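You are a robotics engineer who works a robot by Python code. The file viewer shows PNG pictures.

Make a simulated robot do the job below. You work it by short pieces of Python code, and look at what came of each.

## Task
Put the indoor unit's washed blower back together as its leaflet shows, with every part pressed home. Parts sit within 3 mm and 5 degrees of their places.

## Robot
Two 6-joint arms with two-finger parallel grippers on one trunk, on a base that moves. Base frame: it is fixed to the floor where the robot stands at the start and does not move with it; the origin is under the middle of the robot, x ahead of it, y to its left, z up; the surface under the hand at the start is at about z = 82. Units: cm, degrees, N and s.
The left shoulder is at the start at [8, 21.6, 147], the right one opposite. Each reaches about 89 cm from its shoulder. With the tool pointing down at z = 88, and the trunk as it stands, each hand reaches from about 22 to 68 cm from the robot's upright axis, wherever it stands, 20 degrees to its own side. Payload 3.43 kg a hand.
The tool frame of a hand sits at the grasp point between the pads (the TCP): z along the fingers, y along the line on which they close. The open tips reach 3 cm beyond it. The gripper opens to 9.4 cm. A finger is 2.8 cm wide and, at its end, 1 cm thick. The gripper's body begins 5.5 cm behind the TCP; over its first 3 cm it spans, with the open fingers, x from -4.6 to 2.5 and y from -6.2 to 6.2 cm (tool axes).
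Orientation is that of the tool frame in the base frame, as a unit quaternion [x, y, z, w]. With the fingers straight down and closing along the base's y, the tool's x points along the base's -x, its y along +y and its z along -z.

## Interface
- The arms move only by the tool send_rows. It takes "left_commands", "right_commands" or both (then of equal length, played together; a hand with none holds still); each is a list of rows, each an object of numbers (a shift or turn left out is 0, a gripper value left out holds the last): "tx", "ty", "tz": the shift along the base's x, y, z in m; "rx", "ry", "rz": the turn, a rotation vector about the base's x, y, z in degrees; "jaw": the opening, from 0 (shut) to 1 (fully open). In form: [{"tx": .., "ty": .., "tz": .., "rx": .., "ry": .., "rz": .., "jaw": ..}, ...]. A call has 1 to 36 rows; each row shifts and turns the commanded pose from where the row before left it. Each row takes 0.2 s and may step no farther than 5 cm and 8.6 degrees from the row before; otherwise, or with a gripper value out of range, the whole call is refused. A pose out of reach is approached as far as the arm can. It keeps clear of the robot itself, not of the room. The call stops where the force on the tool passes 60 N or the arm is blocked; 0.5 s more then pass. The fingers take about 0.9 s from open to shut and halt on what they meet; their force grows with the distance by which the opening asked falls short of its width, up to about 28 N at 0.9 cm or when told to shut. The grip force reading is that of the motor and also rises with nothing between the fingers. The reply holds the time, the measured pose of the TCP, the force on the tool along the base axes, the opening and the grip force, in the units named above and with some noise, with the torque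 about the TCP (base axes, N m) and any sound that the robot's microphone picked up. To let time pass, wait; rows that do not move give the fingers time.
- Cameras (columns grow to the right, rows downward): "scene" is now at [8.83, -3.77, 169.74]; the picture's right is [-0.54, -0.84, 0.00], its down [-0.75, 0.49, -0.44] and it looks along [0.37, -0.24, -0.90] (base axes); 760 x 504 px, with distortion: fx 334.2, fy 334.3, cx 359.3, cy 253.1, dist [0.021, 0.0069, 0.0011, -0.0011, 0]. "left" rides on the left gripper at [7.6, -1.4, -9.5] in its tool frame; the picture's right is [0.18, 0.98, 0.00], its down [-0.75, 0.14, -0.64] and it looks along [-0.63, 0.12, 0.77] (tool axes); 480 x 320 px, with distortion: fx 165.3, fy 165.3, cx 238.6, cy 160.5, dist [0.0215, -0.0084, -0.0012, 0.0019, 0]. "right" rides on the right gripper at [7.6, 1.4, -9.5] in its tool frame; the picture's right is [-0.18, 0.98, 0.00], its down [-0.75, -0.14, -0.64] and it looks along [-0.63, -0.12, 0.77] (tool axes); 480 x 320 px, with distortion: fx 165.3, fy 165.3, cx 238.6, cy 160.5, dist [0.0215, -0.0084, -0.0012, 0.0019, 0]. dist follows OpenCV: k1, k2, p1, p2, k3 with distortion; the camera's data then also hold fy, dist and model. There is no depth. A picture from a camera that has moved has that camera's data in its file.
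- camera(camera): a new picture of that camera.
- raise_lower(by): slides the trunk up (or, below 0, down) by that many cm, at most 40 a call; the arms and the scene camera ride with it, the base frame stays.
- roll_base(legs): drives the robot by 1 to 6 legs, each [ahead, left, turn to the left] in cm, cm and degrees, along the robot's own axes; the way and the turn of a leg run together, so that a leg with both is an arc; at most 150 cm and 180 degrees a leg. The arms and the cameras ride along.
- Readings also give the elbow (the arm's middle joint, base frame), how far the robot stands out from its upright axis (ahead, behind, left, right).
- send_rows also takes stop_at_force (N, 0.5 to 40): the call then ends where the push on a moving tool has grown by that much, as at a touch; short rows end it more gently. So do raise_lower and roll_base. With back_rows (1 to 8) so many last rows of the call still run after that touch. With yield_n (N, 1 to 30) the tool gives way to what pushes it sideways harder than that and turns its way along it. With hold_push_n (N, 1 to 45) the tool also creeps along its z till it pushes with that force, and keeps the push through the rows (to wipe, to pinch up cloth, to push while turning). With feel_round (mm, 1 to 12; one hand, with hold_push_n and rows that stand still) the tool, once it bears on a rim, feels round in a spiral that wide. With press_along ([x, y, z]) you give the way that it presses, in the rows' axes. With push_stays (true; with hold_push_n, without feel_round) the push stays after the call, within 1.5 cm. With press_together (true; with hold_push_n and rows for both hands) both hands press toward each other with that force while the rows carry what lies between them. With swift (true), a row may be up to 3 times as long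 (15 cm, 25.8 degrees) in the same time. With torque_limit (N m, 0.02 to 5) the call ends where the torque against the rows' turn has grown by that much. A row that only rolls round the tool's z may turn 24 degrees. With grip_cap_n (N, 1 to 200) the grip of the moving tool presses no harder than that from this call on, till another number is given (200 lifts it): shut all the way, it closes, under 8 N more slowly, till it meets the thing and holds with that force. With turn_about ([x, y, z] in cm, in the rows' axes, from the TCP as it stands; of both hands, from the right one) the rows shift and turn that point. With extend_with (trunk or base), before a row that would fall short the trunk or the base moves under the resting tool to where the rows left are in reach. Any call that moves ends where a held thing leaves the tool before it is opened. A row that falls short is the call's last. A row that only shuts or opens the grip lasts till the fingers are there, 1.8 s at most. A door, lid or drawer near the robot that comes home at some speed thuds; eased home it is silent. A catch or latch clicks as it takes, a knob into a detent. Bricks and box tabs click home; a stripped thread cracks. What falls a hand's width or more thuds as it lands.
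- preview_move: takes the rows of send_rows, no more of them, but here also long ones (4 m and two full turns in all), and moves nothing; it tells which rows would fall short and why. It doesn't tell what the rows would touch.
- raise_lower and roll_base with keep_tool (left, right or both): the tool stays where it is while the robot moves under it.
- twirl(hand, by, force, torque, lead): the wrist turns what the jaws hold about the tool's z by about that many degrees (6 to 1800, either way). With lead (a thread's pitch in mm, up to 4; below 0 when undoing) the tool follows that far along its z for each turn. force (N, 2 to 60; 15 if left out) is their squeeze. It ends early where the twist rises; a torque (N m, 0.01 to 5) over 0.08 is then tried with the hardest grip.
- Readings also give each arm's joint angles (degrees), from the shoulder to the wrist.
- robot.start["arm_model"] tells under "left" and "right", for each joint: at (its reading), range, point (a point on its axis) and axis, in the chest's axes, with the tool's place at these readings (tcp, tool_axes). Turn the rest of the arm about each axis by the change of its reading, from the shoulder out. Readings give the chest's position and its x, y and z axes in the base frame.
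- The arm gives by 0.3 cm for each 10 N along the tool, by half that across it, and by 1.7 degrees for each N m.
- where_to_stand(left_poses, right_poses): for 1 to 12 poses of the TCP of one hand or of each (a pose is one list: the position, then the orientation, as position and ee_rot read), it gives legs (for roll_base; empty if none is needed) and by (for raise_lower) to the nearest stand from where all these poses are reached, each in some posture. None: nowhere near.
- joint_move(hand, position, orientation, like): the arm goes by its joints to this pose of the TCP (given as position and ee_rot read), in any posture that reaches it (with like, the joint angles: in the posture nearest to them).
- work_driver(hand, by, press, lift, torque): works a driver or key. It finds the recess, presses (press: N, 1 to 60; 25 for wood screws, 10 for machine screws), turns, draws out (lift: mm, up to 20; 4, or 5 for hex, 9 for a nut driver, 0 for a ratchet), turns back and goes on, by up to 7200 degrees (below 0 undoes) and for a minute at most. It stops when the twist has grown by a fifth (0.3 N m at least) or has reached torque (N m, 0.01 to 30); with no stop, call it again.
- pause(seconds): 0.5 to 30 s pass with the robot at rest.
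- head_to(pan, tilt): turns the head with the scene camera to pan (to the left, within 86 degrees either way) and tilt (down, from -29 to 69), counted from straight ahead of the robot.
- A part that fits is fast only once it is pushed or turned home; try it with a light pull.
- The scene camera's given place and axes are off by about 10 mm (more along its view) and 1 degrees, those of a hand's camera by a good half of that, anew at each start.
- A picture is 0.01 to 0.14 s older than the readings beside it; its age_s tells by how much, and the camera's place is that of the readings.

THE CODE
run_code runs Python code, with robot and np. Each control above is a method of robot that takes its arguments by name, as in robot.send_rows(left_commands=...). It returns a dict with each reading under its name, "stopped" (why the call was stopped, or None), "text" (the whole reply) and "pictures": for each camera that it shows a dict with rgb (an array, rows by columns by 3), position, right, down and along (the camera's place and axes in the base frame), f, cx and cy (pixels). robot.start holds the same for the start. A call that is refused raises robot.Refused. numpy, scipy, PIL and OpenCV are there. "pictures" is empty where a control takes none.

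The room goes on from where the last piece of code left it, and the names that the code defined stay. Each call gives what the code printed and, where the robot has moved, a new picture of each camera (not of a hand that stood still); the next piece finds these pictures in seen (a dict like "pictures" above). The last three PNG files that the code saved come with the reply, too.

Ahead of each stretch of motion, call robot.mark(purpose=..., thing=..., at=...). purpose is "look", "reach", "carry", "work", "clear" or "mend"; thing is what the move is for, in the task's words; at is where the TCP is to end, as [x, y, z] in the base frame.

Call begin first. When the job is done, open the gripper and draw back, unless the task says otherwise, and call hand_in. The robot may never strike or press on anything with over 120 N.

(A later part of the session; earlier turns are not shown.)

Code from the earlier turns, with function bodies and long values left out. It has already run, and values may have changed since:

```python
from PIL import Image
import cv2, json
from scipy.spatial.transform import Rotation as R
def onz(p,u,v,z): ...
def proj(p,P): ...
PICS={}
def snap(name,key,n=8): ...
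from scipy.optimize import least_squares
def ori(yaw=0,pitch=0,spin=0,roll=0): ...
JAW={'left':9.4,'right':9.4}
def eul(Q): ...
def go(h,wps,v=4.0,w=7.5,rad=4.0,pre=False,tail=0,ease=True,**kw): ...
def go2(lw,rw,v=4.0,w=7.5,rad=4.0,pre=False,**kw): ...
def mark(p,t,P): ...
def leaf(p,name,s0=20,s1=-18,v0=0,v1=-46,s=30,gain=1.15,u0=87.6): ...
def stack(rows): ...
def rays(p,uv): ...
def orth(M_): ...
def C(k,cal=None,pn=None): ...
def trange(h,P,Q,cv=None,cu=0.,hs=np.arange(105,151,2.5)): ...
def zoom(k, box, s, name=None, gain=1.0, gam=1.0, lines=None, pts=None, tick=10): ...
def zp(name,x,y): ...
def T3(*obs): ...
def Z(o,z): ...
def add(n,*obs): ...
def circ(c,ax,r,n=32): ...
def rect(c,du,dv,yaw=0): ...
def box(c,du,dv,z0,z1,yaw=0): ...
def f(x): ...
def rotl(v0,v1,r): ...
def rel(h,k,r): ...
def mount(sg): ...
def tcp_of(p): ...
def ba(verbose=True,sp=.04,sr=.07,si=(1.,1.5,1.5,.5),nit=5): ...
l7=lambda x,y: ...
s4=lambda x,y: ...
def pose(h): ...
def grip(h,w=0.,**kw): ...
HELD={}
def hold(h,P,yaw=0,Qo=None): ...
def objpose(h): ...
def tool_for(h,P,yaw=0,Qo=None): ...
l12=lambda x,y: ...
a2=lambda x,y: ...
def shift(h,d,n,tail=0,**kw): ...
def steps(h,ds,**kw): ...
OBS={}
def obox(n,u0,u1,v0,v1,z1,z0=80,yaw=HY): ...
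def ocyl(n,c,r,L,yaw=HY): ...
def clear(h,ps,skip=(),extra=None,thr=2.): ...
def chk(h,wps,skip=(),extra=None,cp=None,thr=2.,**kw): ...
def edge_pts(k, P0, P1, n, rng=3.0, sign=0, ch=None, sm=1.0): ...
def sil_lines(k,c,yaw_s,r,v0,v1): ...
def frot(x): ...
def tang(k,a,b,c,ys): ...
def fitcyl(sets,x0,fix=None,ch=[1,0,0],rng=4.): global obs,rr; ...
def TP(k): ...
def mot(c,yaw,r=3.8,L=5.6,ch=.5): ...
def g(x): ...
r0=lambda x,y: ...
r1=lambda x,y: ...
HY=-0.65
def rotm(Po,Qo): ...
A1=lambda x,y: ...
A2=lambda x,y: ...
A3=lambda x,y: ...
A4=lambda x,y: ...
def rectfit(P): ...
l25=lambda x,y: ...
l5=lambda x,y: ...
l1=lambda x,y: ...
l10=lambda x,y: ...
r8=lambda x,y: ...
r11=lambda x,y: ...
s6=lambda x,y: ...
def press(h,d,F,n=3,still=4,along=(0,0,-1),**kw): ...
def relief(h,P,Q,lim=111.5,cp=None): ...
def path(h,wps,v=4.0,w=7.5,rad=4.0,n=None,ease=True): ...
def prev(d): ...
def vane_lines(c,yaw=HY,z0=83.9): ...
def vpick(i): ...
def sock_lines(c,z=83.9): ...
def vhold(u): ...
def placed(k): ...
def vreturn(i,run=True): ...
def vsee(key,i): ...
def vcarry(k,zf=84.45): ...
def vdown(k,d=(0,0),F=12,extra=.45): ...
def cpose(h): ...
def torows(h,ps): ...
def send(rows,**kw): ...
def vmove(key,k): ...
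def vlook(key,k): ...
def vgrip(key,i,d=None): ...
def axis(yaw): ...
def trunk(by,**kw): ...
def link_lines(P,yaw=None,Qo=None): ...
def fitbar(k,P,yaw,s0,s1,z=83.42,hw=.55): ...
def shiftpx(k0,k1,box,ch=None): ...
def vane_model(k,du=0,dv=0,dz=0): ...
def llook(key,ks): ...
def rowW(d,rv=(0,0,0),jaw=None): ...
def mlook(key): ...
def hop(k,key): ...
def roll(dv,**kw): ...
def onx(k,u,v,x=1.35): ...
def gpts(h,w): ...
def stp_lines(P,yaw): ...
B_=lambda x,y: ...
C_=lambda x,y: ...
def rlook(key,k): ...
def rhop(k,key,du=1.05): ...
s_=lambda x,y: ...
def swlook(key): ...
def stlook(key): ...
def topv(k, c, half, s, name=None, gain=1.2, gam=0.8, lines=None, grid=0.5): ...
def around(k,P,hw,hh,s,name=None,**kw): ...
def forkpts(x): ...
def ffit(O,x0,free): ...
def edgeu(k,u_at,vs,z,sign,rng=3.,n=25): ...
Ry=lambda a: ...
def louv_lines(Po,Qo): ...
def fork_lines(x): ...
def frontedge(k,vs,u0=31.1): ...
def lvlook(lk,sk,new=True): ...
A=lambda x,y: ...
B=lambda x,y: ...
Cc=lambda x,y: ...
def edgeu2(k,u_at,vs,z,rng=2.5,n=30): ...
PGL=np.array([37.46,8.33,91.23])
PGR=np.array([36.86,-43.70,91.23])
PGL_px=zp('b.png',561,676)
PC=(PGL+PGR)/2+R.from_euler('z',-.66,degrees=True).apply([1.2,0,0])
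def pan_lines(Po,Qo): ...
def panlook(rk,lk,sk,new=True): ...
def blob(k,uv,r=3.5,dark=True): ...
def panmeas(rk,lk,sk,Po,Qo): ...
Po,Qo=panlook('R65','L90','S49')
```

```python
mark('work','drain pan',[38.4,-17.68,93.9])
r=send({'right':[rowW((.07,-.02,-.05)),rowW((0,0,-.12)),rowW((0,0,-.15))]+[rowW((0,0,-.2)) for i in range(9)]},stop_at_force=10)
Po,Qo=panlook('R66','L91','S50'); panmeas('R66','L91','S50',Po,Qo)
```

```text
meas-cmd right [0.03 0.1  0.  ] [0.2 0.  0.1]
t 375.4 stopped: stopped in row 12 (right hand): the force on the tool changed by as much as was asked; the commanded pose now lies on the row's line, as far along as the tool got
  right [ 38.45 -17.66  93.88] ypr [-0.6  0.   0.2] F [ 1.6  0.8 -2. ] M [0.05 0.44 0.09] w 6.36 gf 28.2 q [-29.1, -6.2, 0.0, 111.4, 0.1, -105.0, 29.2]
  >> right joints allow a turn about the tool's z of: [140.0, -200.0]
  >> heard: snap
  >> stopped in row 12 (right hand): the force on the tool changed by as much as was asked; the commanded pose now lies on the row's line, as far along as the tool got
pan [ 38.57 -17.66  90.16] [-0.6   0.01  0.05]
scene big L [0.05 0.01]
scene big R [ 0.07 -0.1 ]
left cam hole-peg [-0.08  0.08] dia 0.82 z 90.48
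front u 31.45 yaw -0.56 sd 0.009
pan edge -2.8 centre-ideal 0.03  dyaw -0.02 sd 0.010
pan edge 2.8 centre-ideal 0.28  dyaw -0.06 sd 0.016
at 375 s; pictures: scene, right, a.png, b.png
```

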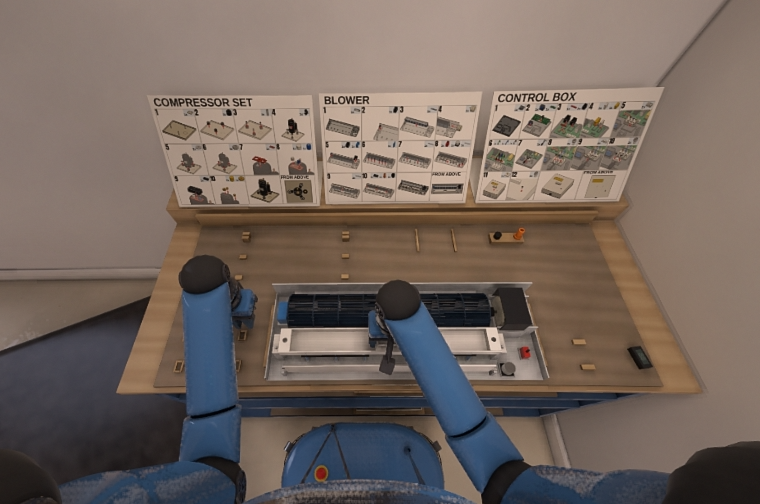

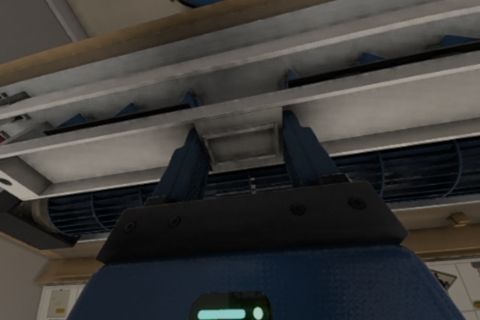

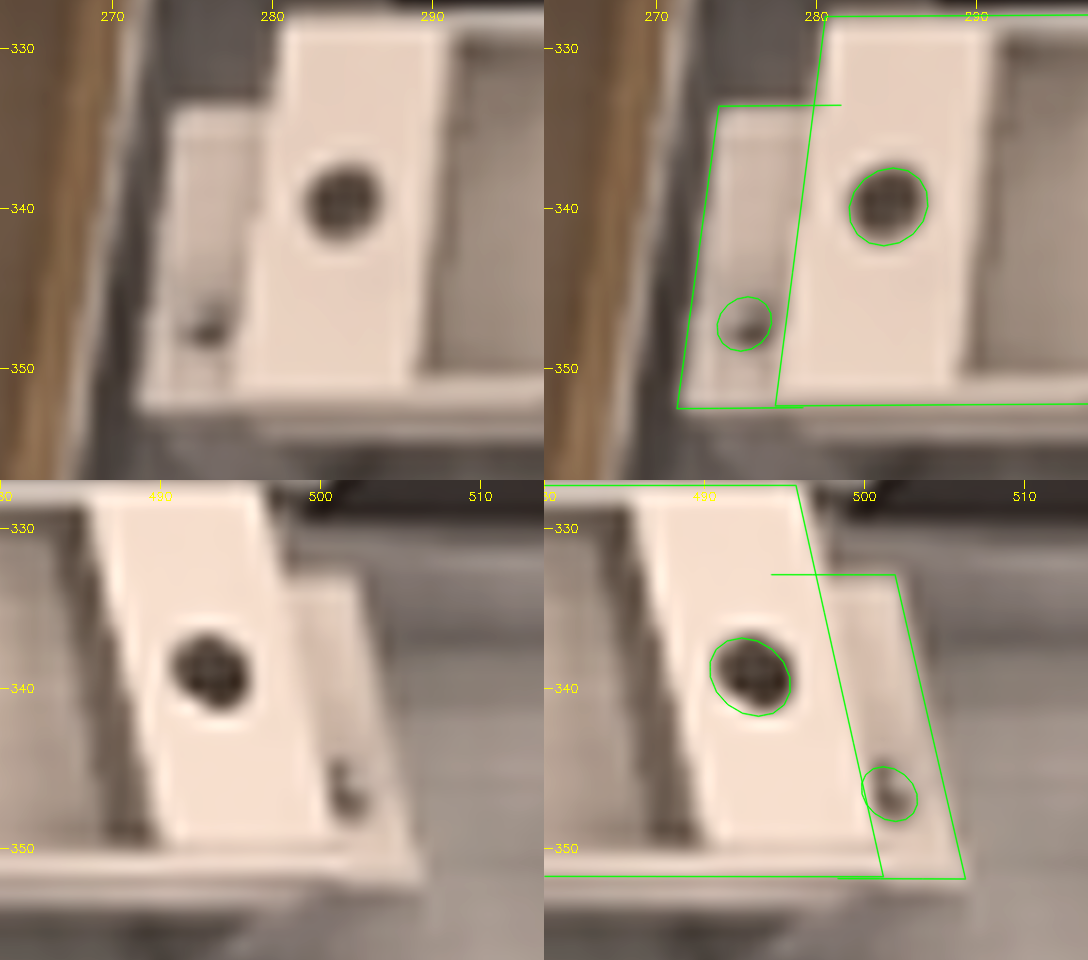

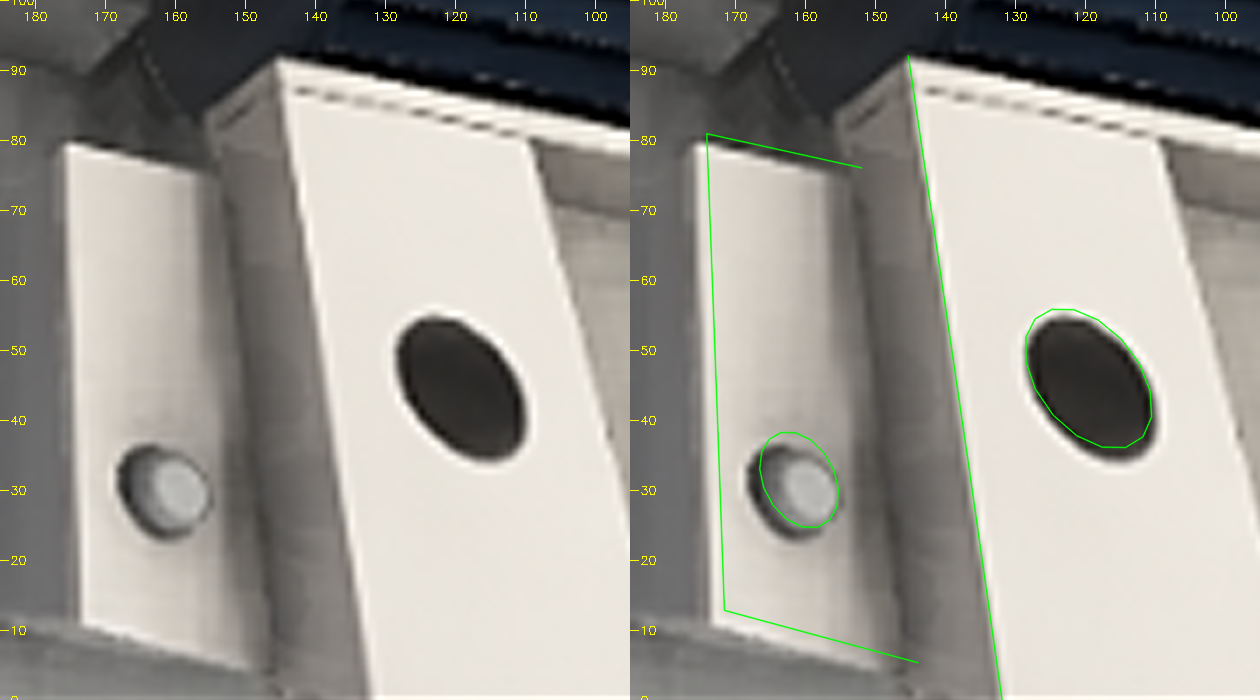

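```python
F=np.array([38,-80,84.]); out=[]
for k in PICS:
    p=C(k); uv=proj(p,F)[0]; d=p['position']-F
    if k[0] in 'LR' and 10<uv[0]<470 and 5<uv[1]<250 and np.linalg.norm(d)<45: out.append((round(float(np.linalg.norm(d)),1),k,d.round().tolist()))
out.sort(); print(out)
ks=[k for d,k,_ in out][:11]+['S41']
im=[around(k,F,28,28,5.33,'d'+k,gain=2.0,gam=.7) for k in ks]
for x,k in zip(im,ks): cv2.putText(x,k,(200,280),0,.7,(255,0,0),2)
while len(im)%4: im.append(im[-1]*0)
Image.fromarray(stack([im[i:i+4] for i in range(0,len(im),4)])).save('a.png')
a=leaf(C('L4'),None,s0=-6.5,s1=-14.5,v0=-31,v1=-43,s=90,gain=1.); Image.fromarray(a).save('b.png')
a=leaf(C('L81'),None,s0=-6,s1=-9,v0=-13.5,v1=-22.5,s=130,gain=1.3); Image.fromarray(a).save('c.png')
```

```text
[(21.2, 'R20', [3.0, 16.0, 13.0]), (21.3, 'R21', [3.0, 17.0, 13.0]), (24.9, 'R19', [1.0, 20.0, 15.0]), (25.3, 'R10', [-9.0, 16.0, 18.0]), (25.3, 'R9', [-9.0, 16.0, 18.0]), (28.7, 'R5', [-5.0, 17.0, 22.0]), (28.8, 'R4', [-5.0, 17.0, 23.0]), (30.0, 'R8', [-9.0, 15.0, 24.0]), (30.1, 'R6', [-9.0, 15.0, 24.0]), (30.1, 'R7', [-9.0, 15.0, 24.0]), (31.0, 'R1', [-9.0, 15.0, 26.0]), (33.8, 'R53', [11.0, 29.0, 13.0]), (34.6, 'R54', [-9.0, 30.0, 14.0]), (35.4, 'R52', [11.0, 29.0, 16.0]), (38.6, 'R31', [33.0, 15.0, 12.0]), (38.7, 'R30', [33.0, 15.0, 12.0]), (38.9, 'R11', [1.0, 31.0, 24.0]), (39.6, 'R56', [22.0, 10.0, 31.0]), (39.6, 'R57', [22.0, 10.0, 31.0]), (39.9, 'R29', [33.0, 15.0, 16.0]), (43.2, 'R63', [30.0, 29.0, 13.0]), (44.0, 'R62', [30.0, 29.0, 16.0])]
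at 375 s; pictures: a.png, b.png, c.png
```

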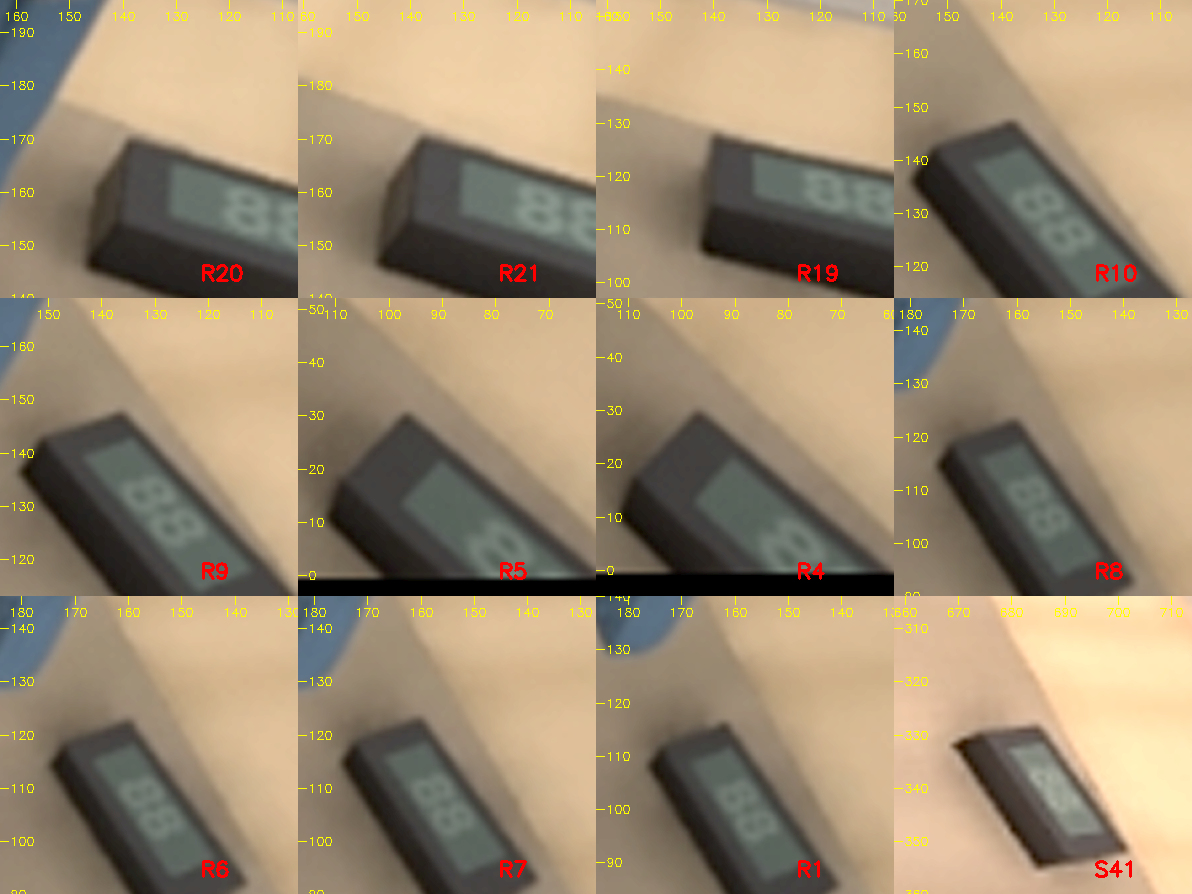

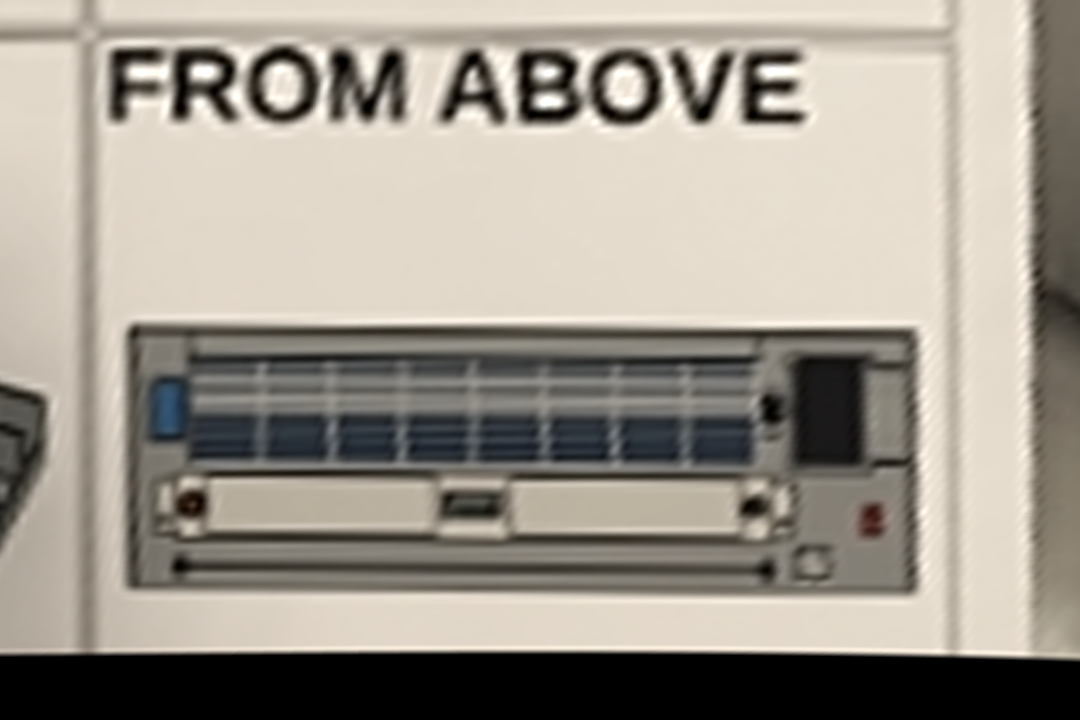

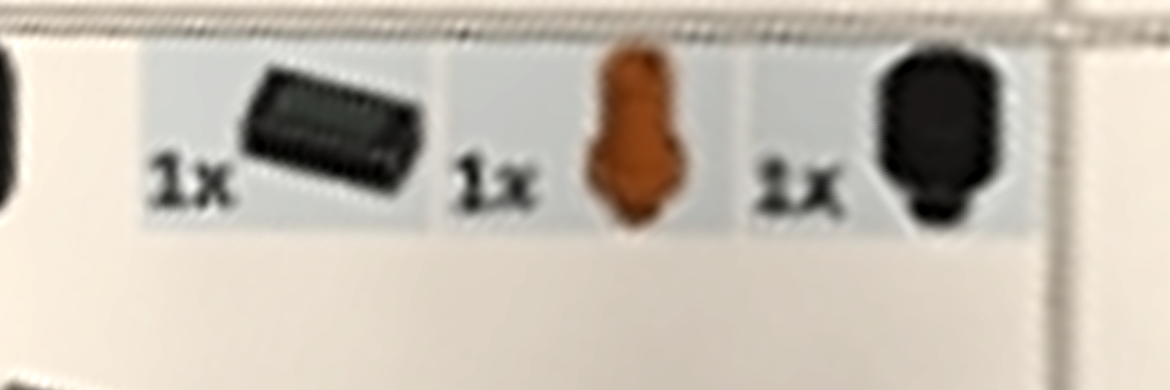

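```python
F=np.array([35.5,-80.8,84.])
ks=['R20','R19','R10','R8','R57','R63']
im=[around(k,F,40,40,5,'d'+k,gain=2.0,gam=.7) for k in ks]
Image.fromarray(stack([im[:3],im[3:]])).save('a.png')
im=[topv(k,[35.5,-80.8,84.75],4,50,gain=3,gam=.9,grid=1) for k in ['R20','R21','R19','R10','R8','R57']]
Image.fromarray(stack([im[:3],im[3:]])).save('b.png')
```

```text
at 375 s; pictures: a.png, b.png
```

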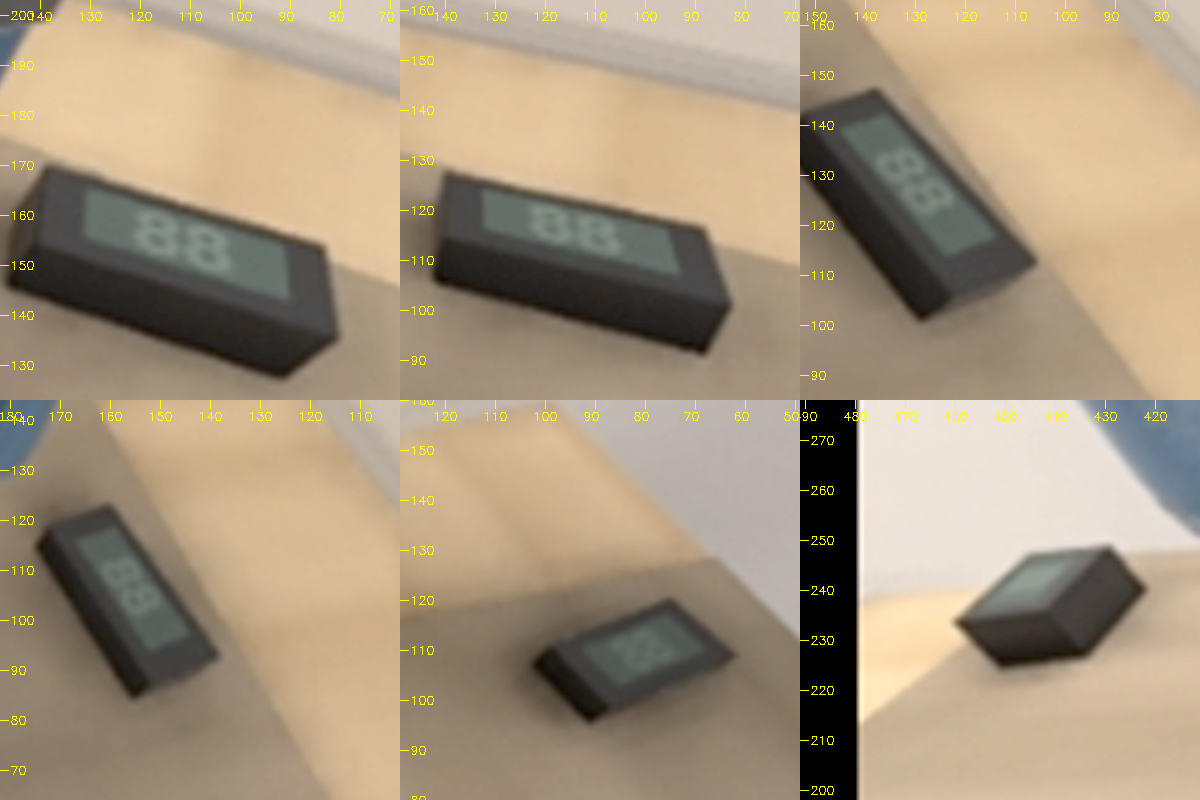

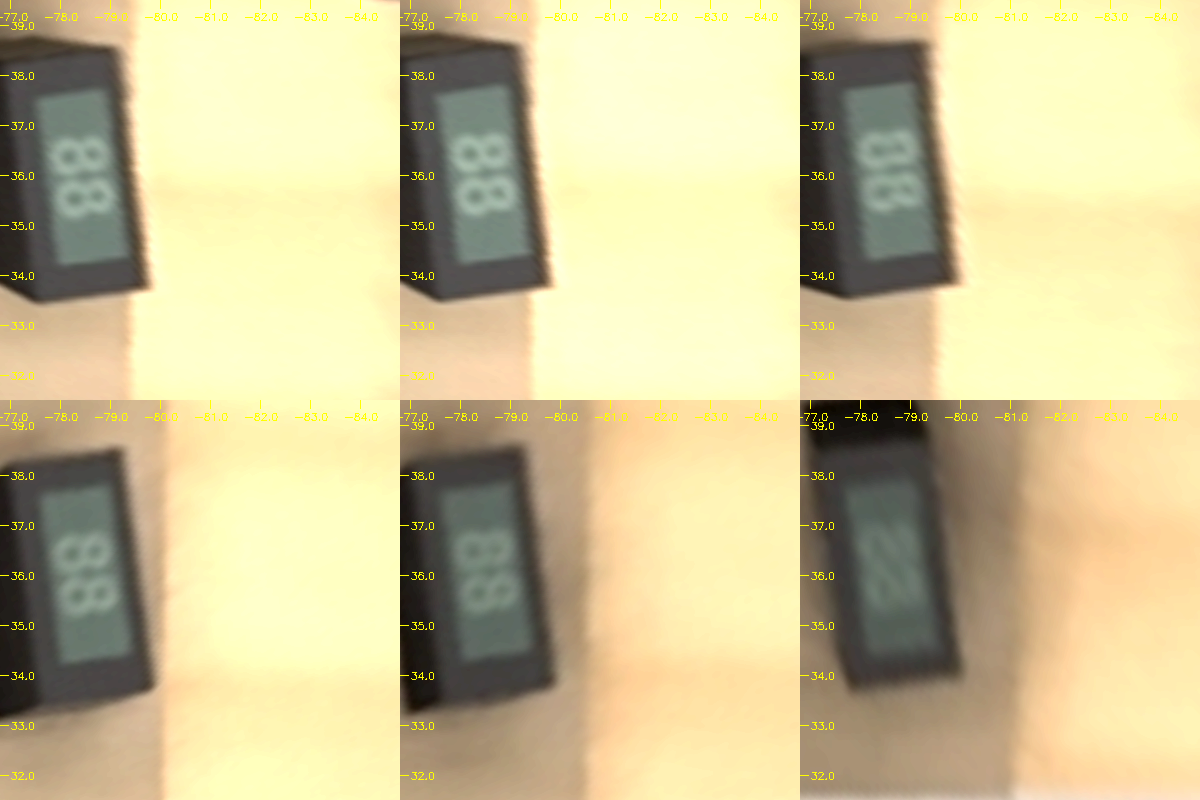

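```python
obox('pan',35.56,41.16,-42.7,7.3,92.15,90.15); OBS.pop('lefthand',None); obox('rim',36.9,39.8,-20.5,-14.9,92.7,92)
obox('display',33.65,38.45,-79.65,-77.35,84.75,yaw=6.7)
Pt=pose('right')[0]
rw=[([Pt[0],Pt[1],97.8],None,7.7),([36.5,-55,97.3],ori(3),5.),([36.05,-78.5,95],ori(6.7),3.8),([36.05,-78.5,89.5],ori(6.7),3.8)]
lw=[([42.5,22,101],ori(3),1.6),([40,41,111],ori(20,15),4.)]
JAW['right']=7.7; chk('right',rw,v=[2.2,4.7,4.7,2.5],rad=4,thr=2.5); JAW['right']=0
chk('left',lw,v=4,thr=2.5)
mark('clear','drain pan',[Pt[0],Pt[1],97.8])
r=grip('right',7.7)
if 'pop' not in r['text']:
    mark('reach','display',[36.05,-78.5,89.5])
    r=go2(lw,rw,v=(4.,[2.2,4.7,4.7,2.5]),rad=4)
    snap('right','R67',16); snap('scene','S51',16)
    topv('R67',[36.05,-78.5,84.75],3.5,130,'a.png',gain=2.5,gam=.8)
```

```text
right 18 rows; short: [] end q [ 60.4  29.1   0.   56.1   0.  -85.3 -67.7] clear {'pan': (-0.78, 0, 'finger'), 'rotor': (2.34, 0, 'finger'), 'link2': (2.2, 0, 'finger'), 'link1': (2.17, 0, 'finger'), 'rim': (1.0, 0, 'finger'), 'display': (1.9, 17, 'finger')}
left 9 rows; short: [] end q [  51.     9.1    0.   124.3    8.2 -112.9  -26.4] clear {}
  meas-cmd right [-0.05  0.17 -0.06] [0.1 0.1 0.1]
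t 376.4 stopped: None
  right [ 38.37 -17.59  93.82] ypr [-0.6 -0.   0.1] F [ 0.1 -0.6  0.2] M [0.02 0.   0.01] w 7.77 gf 0.0 q [-29.2, -6.1, 0.0, 111.2, 0.1, -105.0, 29.4]
  >> right joints allow a turn about the tool's z of: [140.0, -200.0]
  meas-cmd left [ 0.1  -0.18  0.09] [-0.1 -0.1  0.3]
  meas-cmd right [-0.18  0.07 -0.09] [ 0.   0.1 -0.3]
t 380.7 stopped: None
  left [ 40.1   40.82 111.09] ypr [19.1 21.2  3.8] F [ 0.5 -0.6 -0.5] M [ 0.   -0.02 -0.01] w 3.91 gf 0.2 q [50.7, 9.1, 0.0, 124.8, 8.1, -113.3, -25.7]
  right [ 35.87 -78.43  89.41] ypr [ 6.4 -0.1  0. ] F [-0.  -0.8 -0.4] M [-0.    0.02 -0.01] w 3.74 gf 0.0 q [60.7, 29.0, 0.0, 56.6, 0.0, -85.6, -67.7]
  >> left joints allow a turn about the tool's z of: [140.0, -190.0]
  >> right joints allow a turn about the tool's z of: [240.0, -100.0]
at 381 s; pictures: scene, right, left, a.png
```

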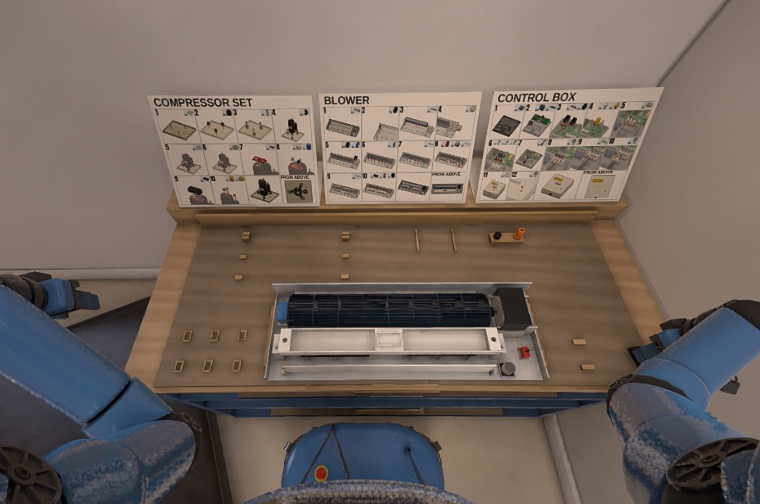

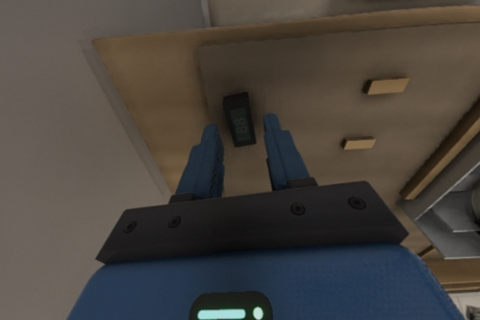

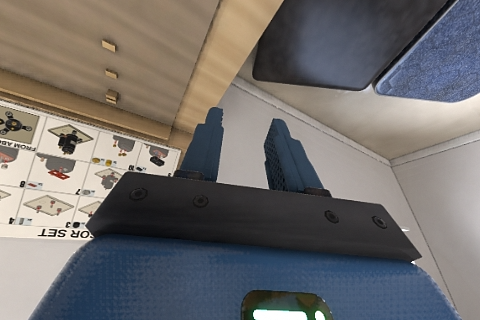

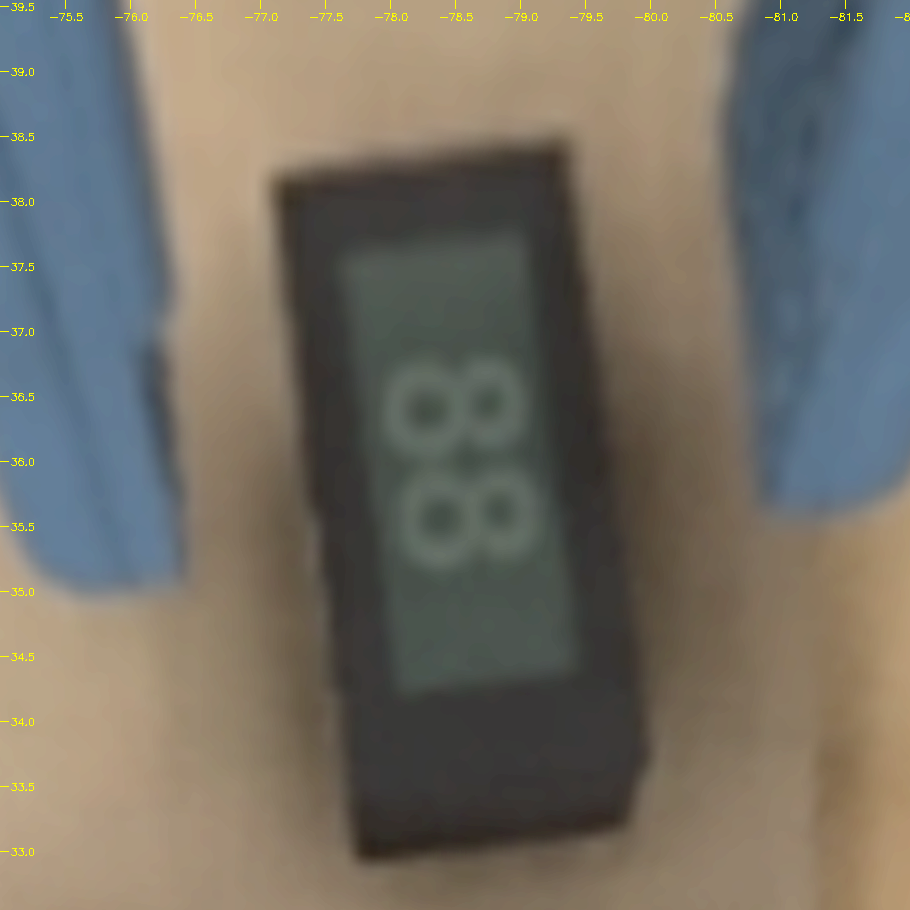

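```python
mark('reach','display',[35.99,-78.53,86.9])
r=go('right',[([36.05,-78.55,86.95],ori(7.0),3.3)],v=1.2)
r=grip('right',0)
snap('right','R68',16)
topv('R68',[36.05,-78.5,84.75],3.5,130,'a.png',gain=2.5,gam=.8)
print(tcp_of(PICS['R68'])[0],eul(tcp_of(PICS['R68'])[1]))
topv('R66',[38.4,-17.7,92.65],4,120,'b.png',gain=1.8,gam=1.);
```

```text
meas-cmd right [0.02 0.24 0.04] [0.2 0.2 0. ]
t 381.9 stopped: None
  right [ 36.07 -78.31  86.99] ypr [ 7.  -0.2  0.2] F [-0.4 -0.7  0.4] M [0.02 0.02 0.01] w 3.74 gf 0.1 q [60.4, 30.7, 0.0, 49.0, 0.0, -80.0, -67.9]
  >> right joints allow a turn about the tool's z of: [240.0, -100.0]
  meas-cmd right [0.07 0.15 0.03] [0.2 0.1 0. ]
t 382.7 stopped: None
  right [ 36.12 -78.4   86.98] ypr [ 7.  -0.1  0.2] F [ 0.7 -0.6  1.3] M [-0.04 -0.09  0.02] w 2.27 gf 27.9 q [60.5, 30.6, 0.0, 49.3, 0.0, -80.0, -68.0]
  >> right joints allow a turn about the tool's z of: [240.0, -100.0]
[ 36.11813602 -78.40122265  86.98394085] [ 7.  -0.1  0.2]
at 383 s; pictures: scene, right, a.png, b.png
```

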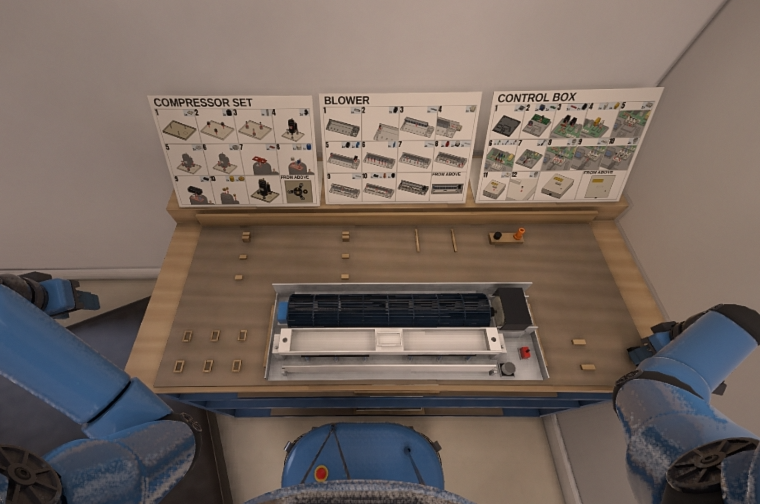

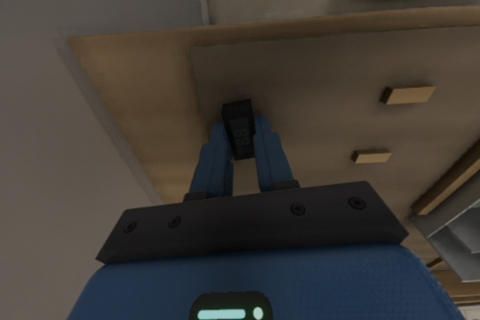

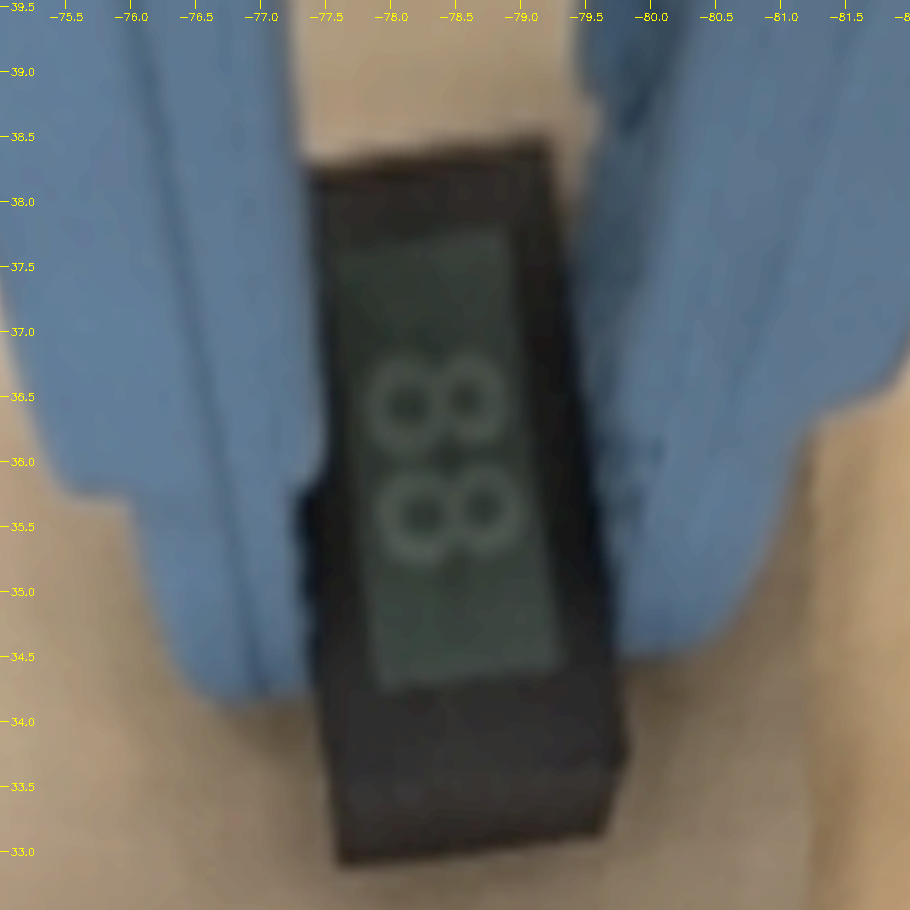

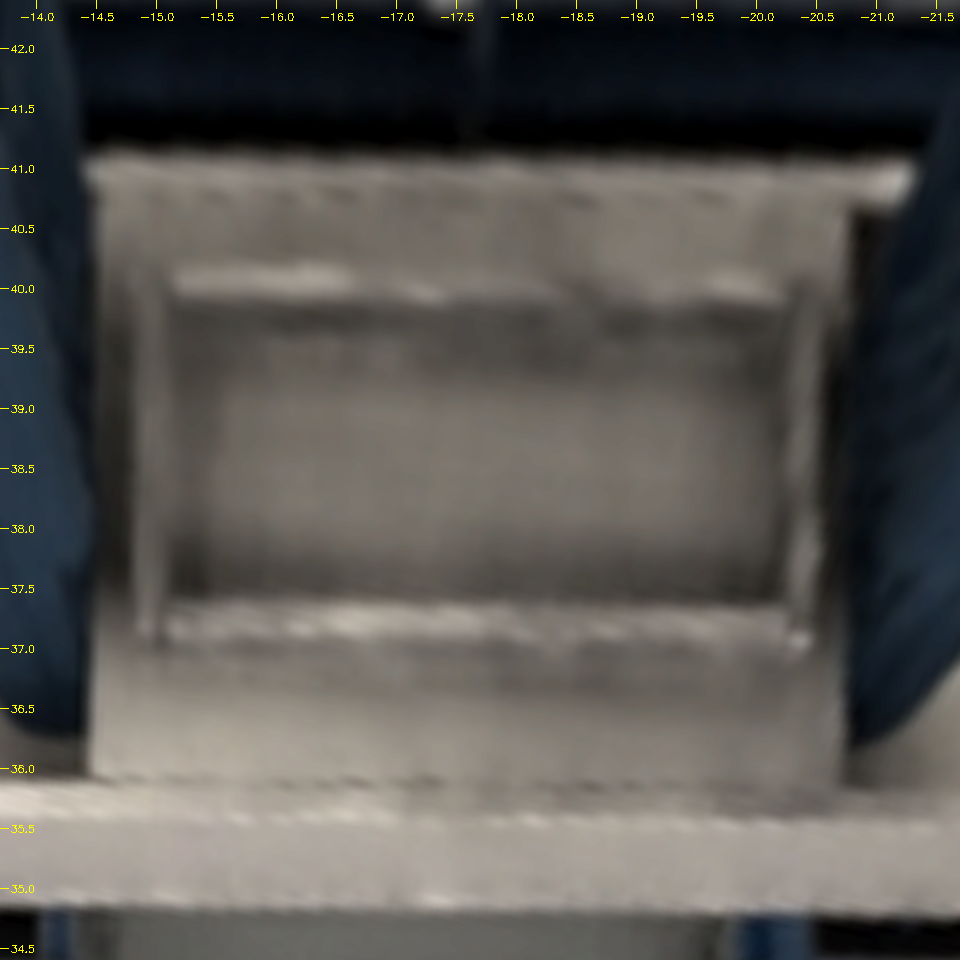

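```python
hold('right',[36.02,-78.39,83.15],7.0)
DISP=np.array([[a*2.4,b*1.15,z] for a in(1,0,-1) for b in(1,-1) for z in(0,1.6)])
P,Q=tool_for('right',[38.5,-17.68,93.15],89.38); print(P,eul(Q))
wps=[([36.3,-77,96],ori(12)),([37.5,-55,98.2],ori(45)),([P[0],P[1]-3,98.2],Q),(P,Q)]
vv=[3.5,4.6,4.6,1.6]
chk('right',wps,extra=DISP,v=vv,rad=4,thr=2.5,skip=('display',))
mark('carry','display',P)
r=go('right',wps,v=vv,rad=4,tail=2)
def dlook(k):
    snap('right',k,16); Pt,Qt=tcp_of(PICS[k]); t,q=HELD['right']; Po=Pt+Qt.apply(t); Qo=Qt*q; print('display',Po.round(2),Qo.as_euler('ZYX',degrees=True).round(2))
    L=[rect([Po[0],Po[1],92.65],2.3,4.8,HY)]
    a=topv(k,[38.5,-18.2,92.65],4,80,gain=1.8,gam=.8); b=topv(k,[38.5,-18.2,92.65],4,80,gain=1.8,gam=.8,lines=L)
    Image.fromarray(stack([[a,b]])).save('a.png'); zoom(k,(190,60,300,190),8,'b.png',gain=1.6,gam=.8,lines=[Po+Qo.apply(rect([0,0,0],4.8,2.3)),Po+Qo.apply(rect([0,0,1.6],4.8,2.3))]); return Po,Qo
Po,Qo=dlook('R69')
```

```text
[ 38.52413662 -17.58421874  96.98394085] [89.4 -0.1  0.2]
right 18 rows; short: [] end q [ -29.3   -4.7    0.   115.3    0.  -110.8  -60.7] clear {'table': (0.8, 0, 'held'), 'cover': (2.0, 8, 'held'), 'pan': (1.0, 17, 'held'), 'rim': (0.45, 17, 'held')}
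  meas-cmd right [-0.26  0.19  0.16] [-0.1 -0.1  0.1]
t 386.9 stopped: None
  right [ 38.27 -17.39  97.15] ypr [89.5 -0.2  0. ] F [-0.1  0.8 -1.2] M [-0.01 -0.01  0.01] w 2.27 gf 27.7 q [-29.6, -4.8, 0.0, 116.1, 0.0, -111.2, -60.3]
  >> right joints allow a turn about the tool's z of: [230.0, -110.0]
display [ 38.25 -17.49  93.31] [89.44  0.09 -0.13]
at 387 s; pictures: scene, right, a.png, b.png
```

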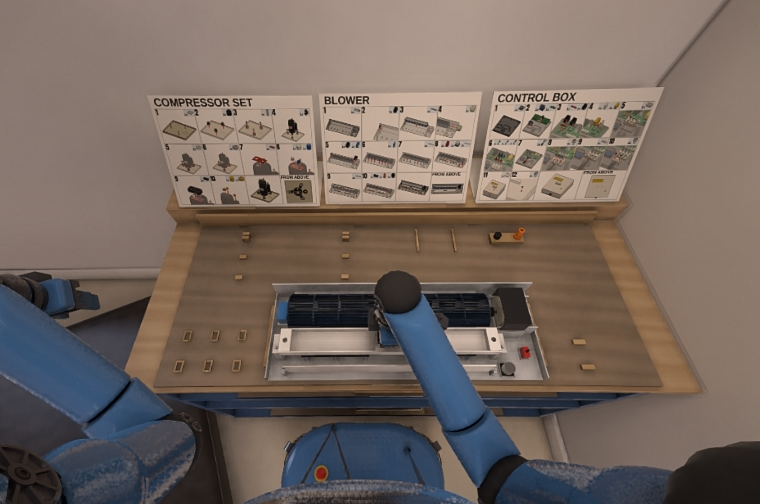

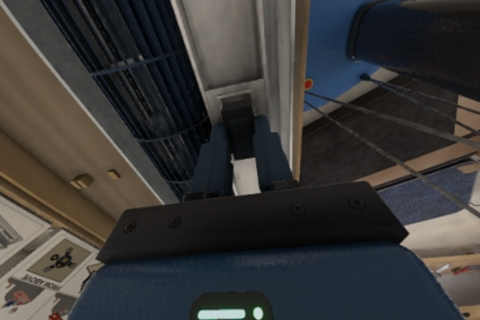

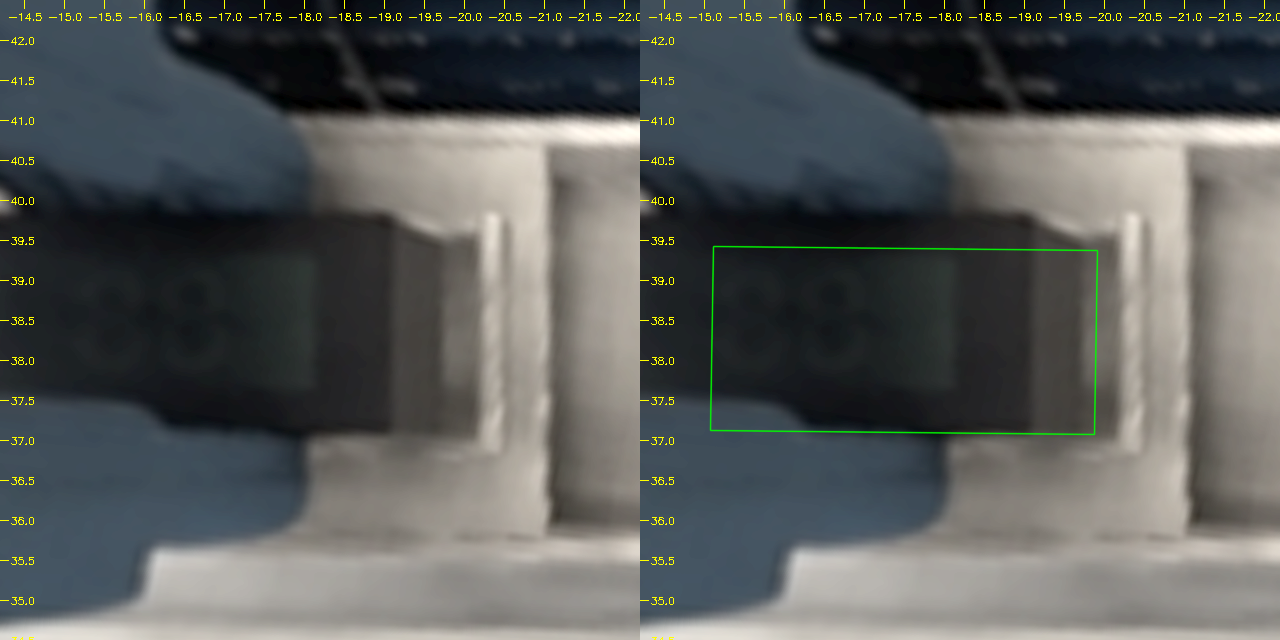

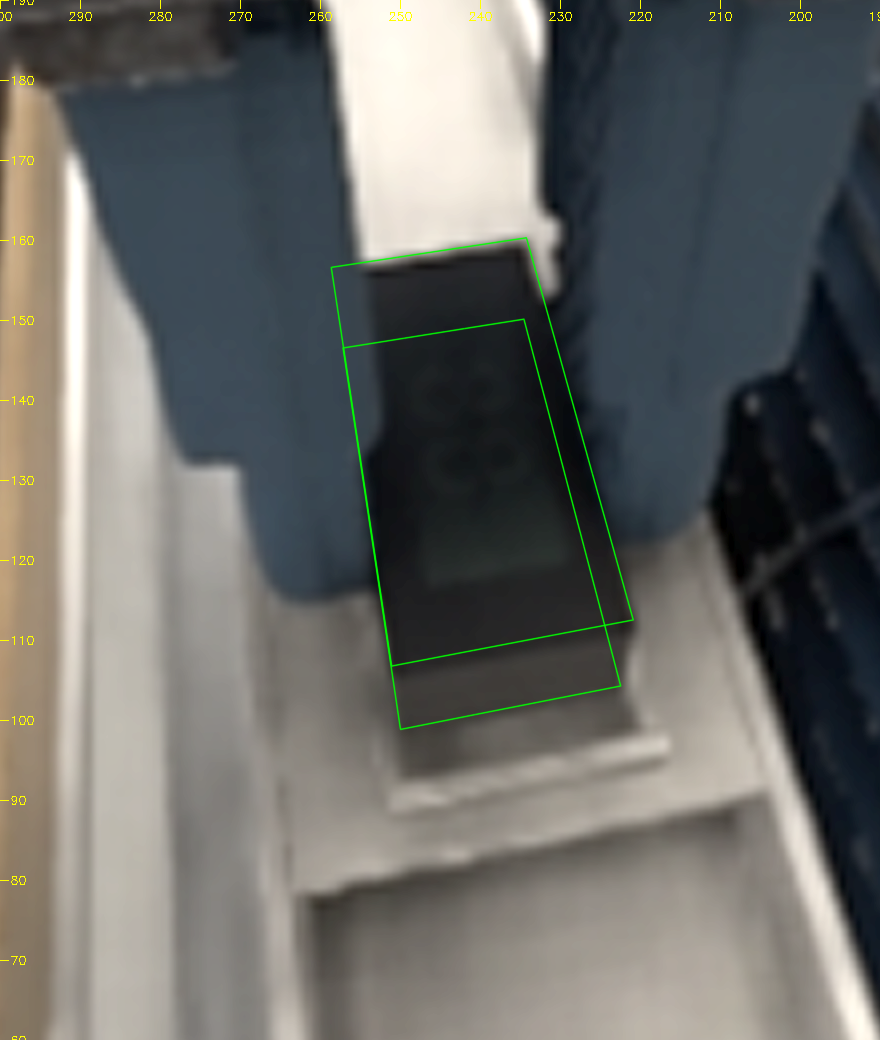

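```python
mark('work','display',[38.33,-17.52,96.0])
r=send({'right':[rowW((.04,-.08,-.2)),rowW((.01,-.02,-.2))]+[rowW((0,0,-.2)) for i in range(7)]},stop_at_force=11)
Po,Qo=dlook('R70')
```

```text
meas-cmd right [-0.24 -0.03  0.  ] [-0.  -0.3  0. ]
t 388.8 stopped: stopped in row 7 (right hand): the force on the tool changed by as much as was asked; the commanded pose now lies on the row's line, as far along as the tool got
  right [ 38.34 -17.72  96.24] ypr [89.4 -0.1 -0.1] F [-3.8 -1.4  0. ] M [ 0.02 -0.11 -0.04] w 2.27 gf 27.5 q [-29.1, -5.2, 0.0, 114.7, 0.0, -109.5, -60.8]
  >> right joints allow a turn about the tool's z of: [230.0, -110.0]
  >> heard: snap
  >> stopped in row 7 (right hand): the force on the tool changed by as much as was asked; the commanded pose now lies on the row's line, as far along as the tool got
display [ 38.33 -17.81  92.41] [89.41  0.   -0.28]
at 389 s; pictures: scene, right, a.png, b.png
```

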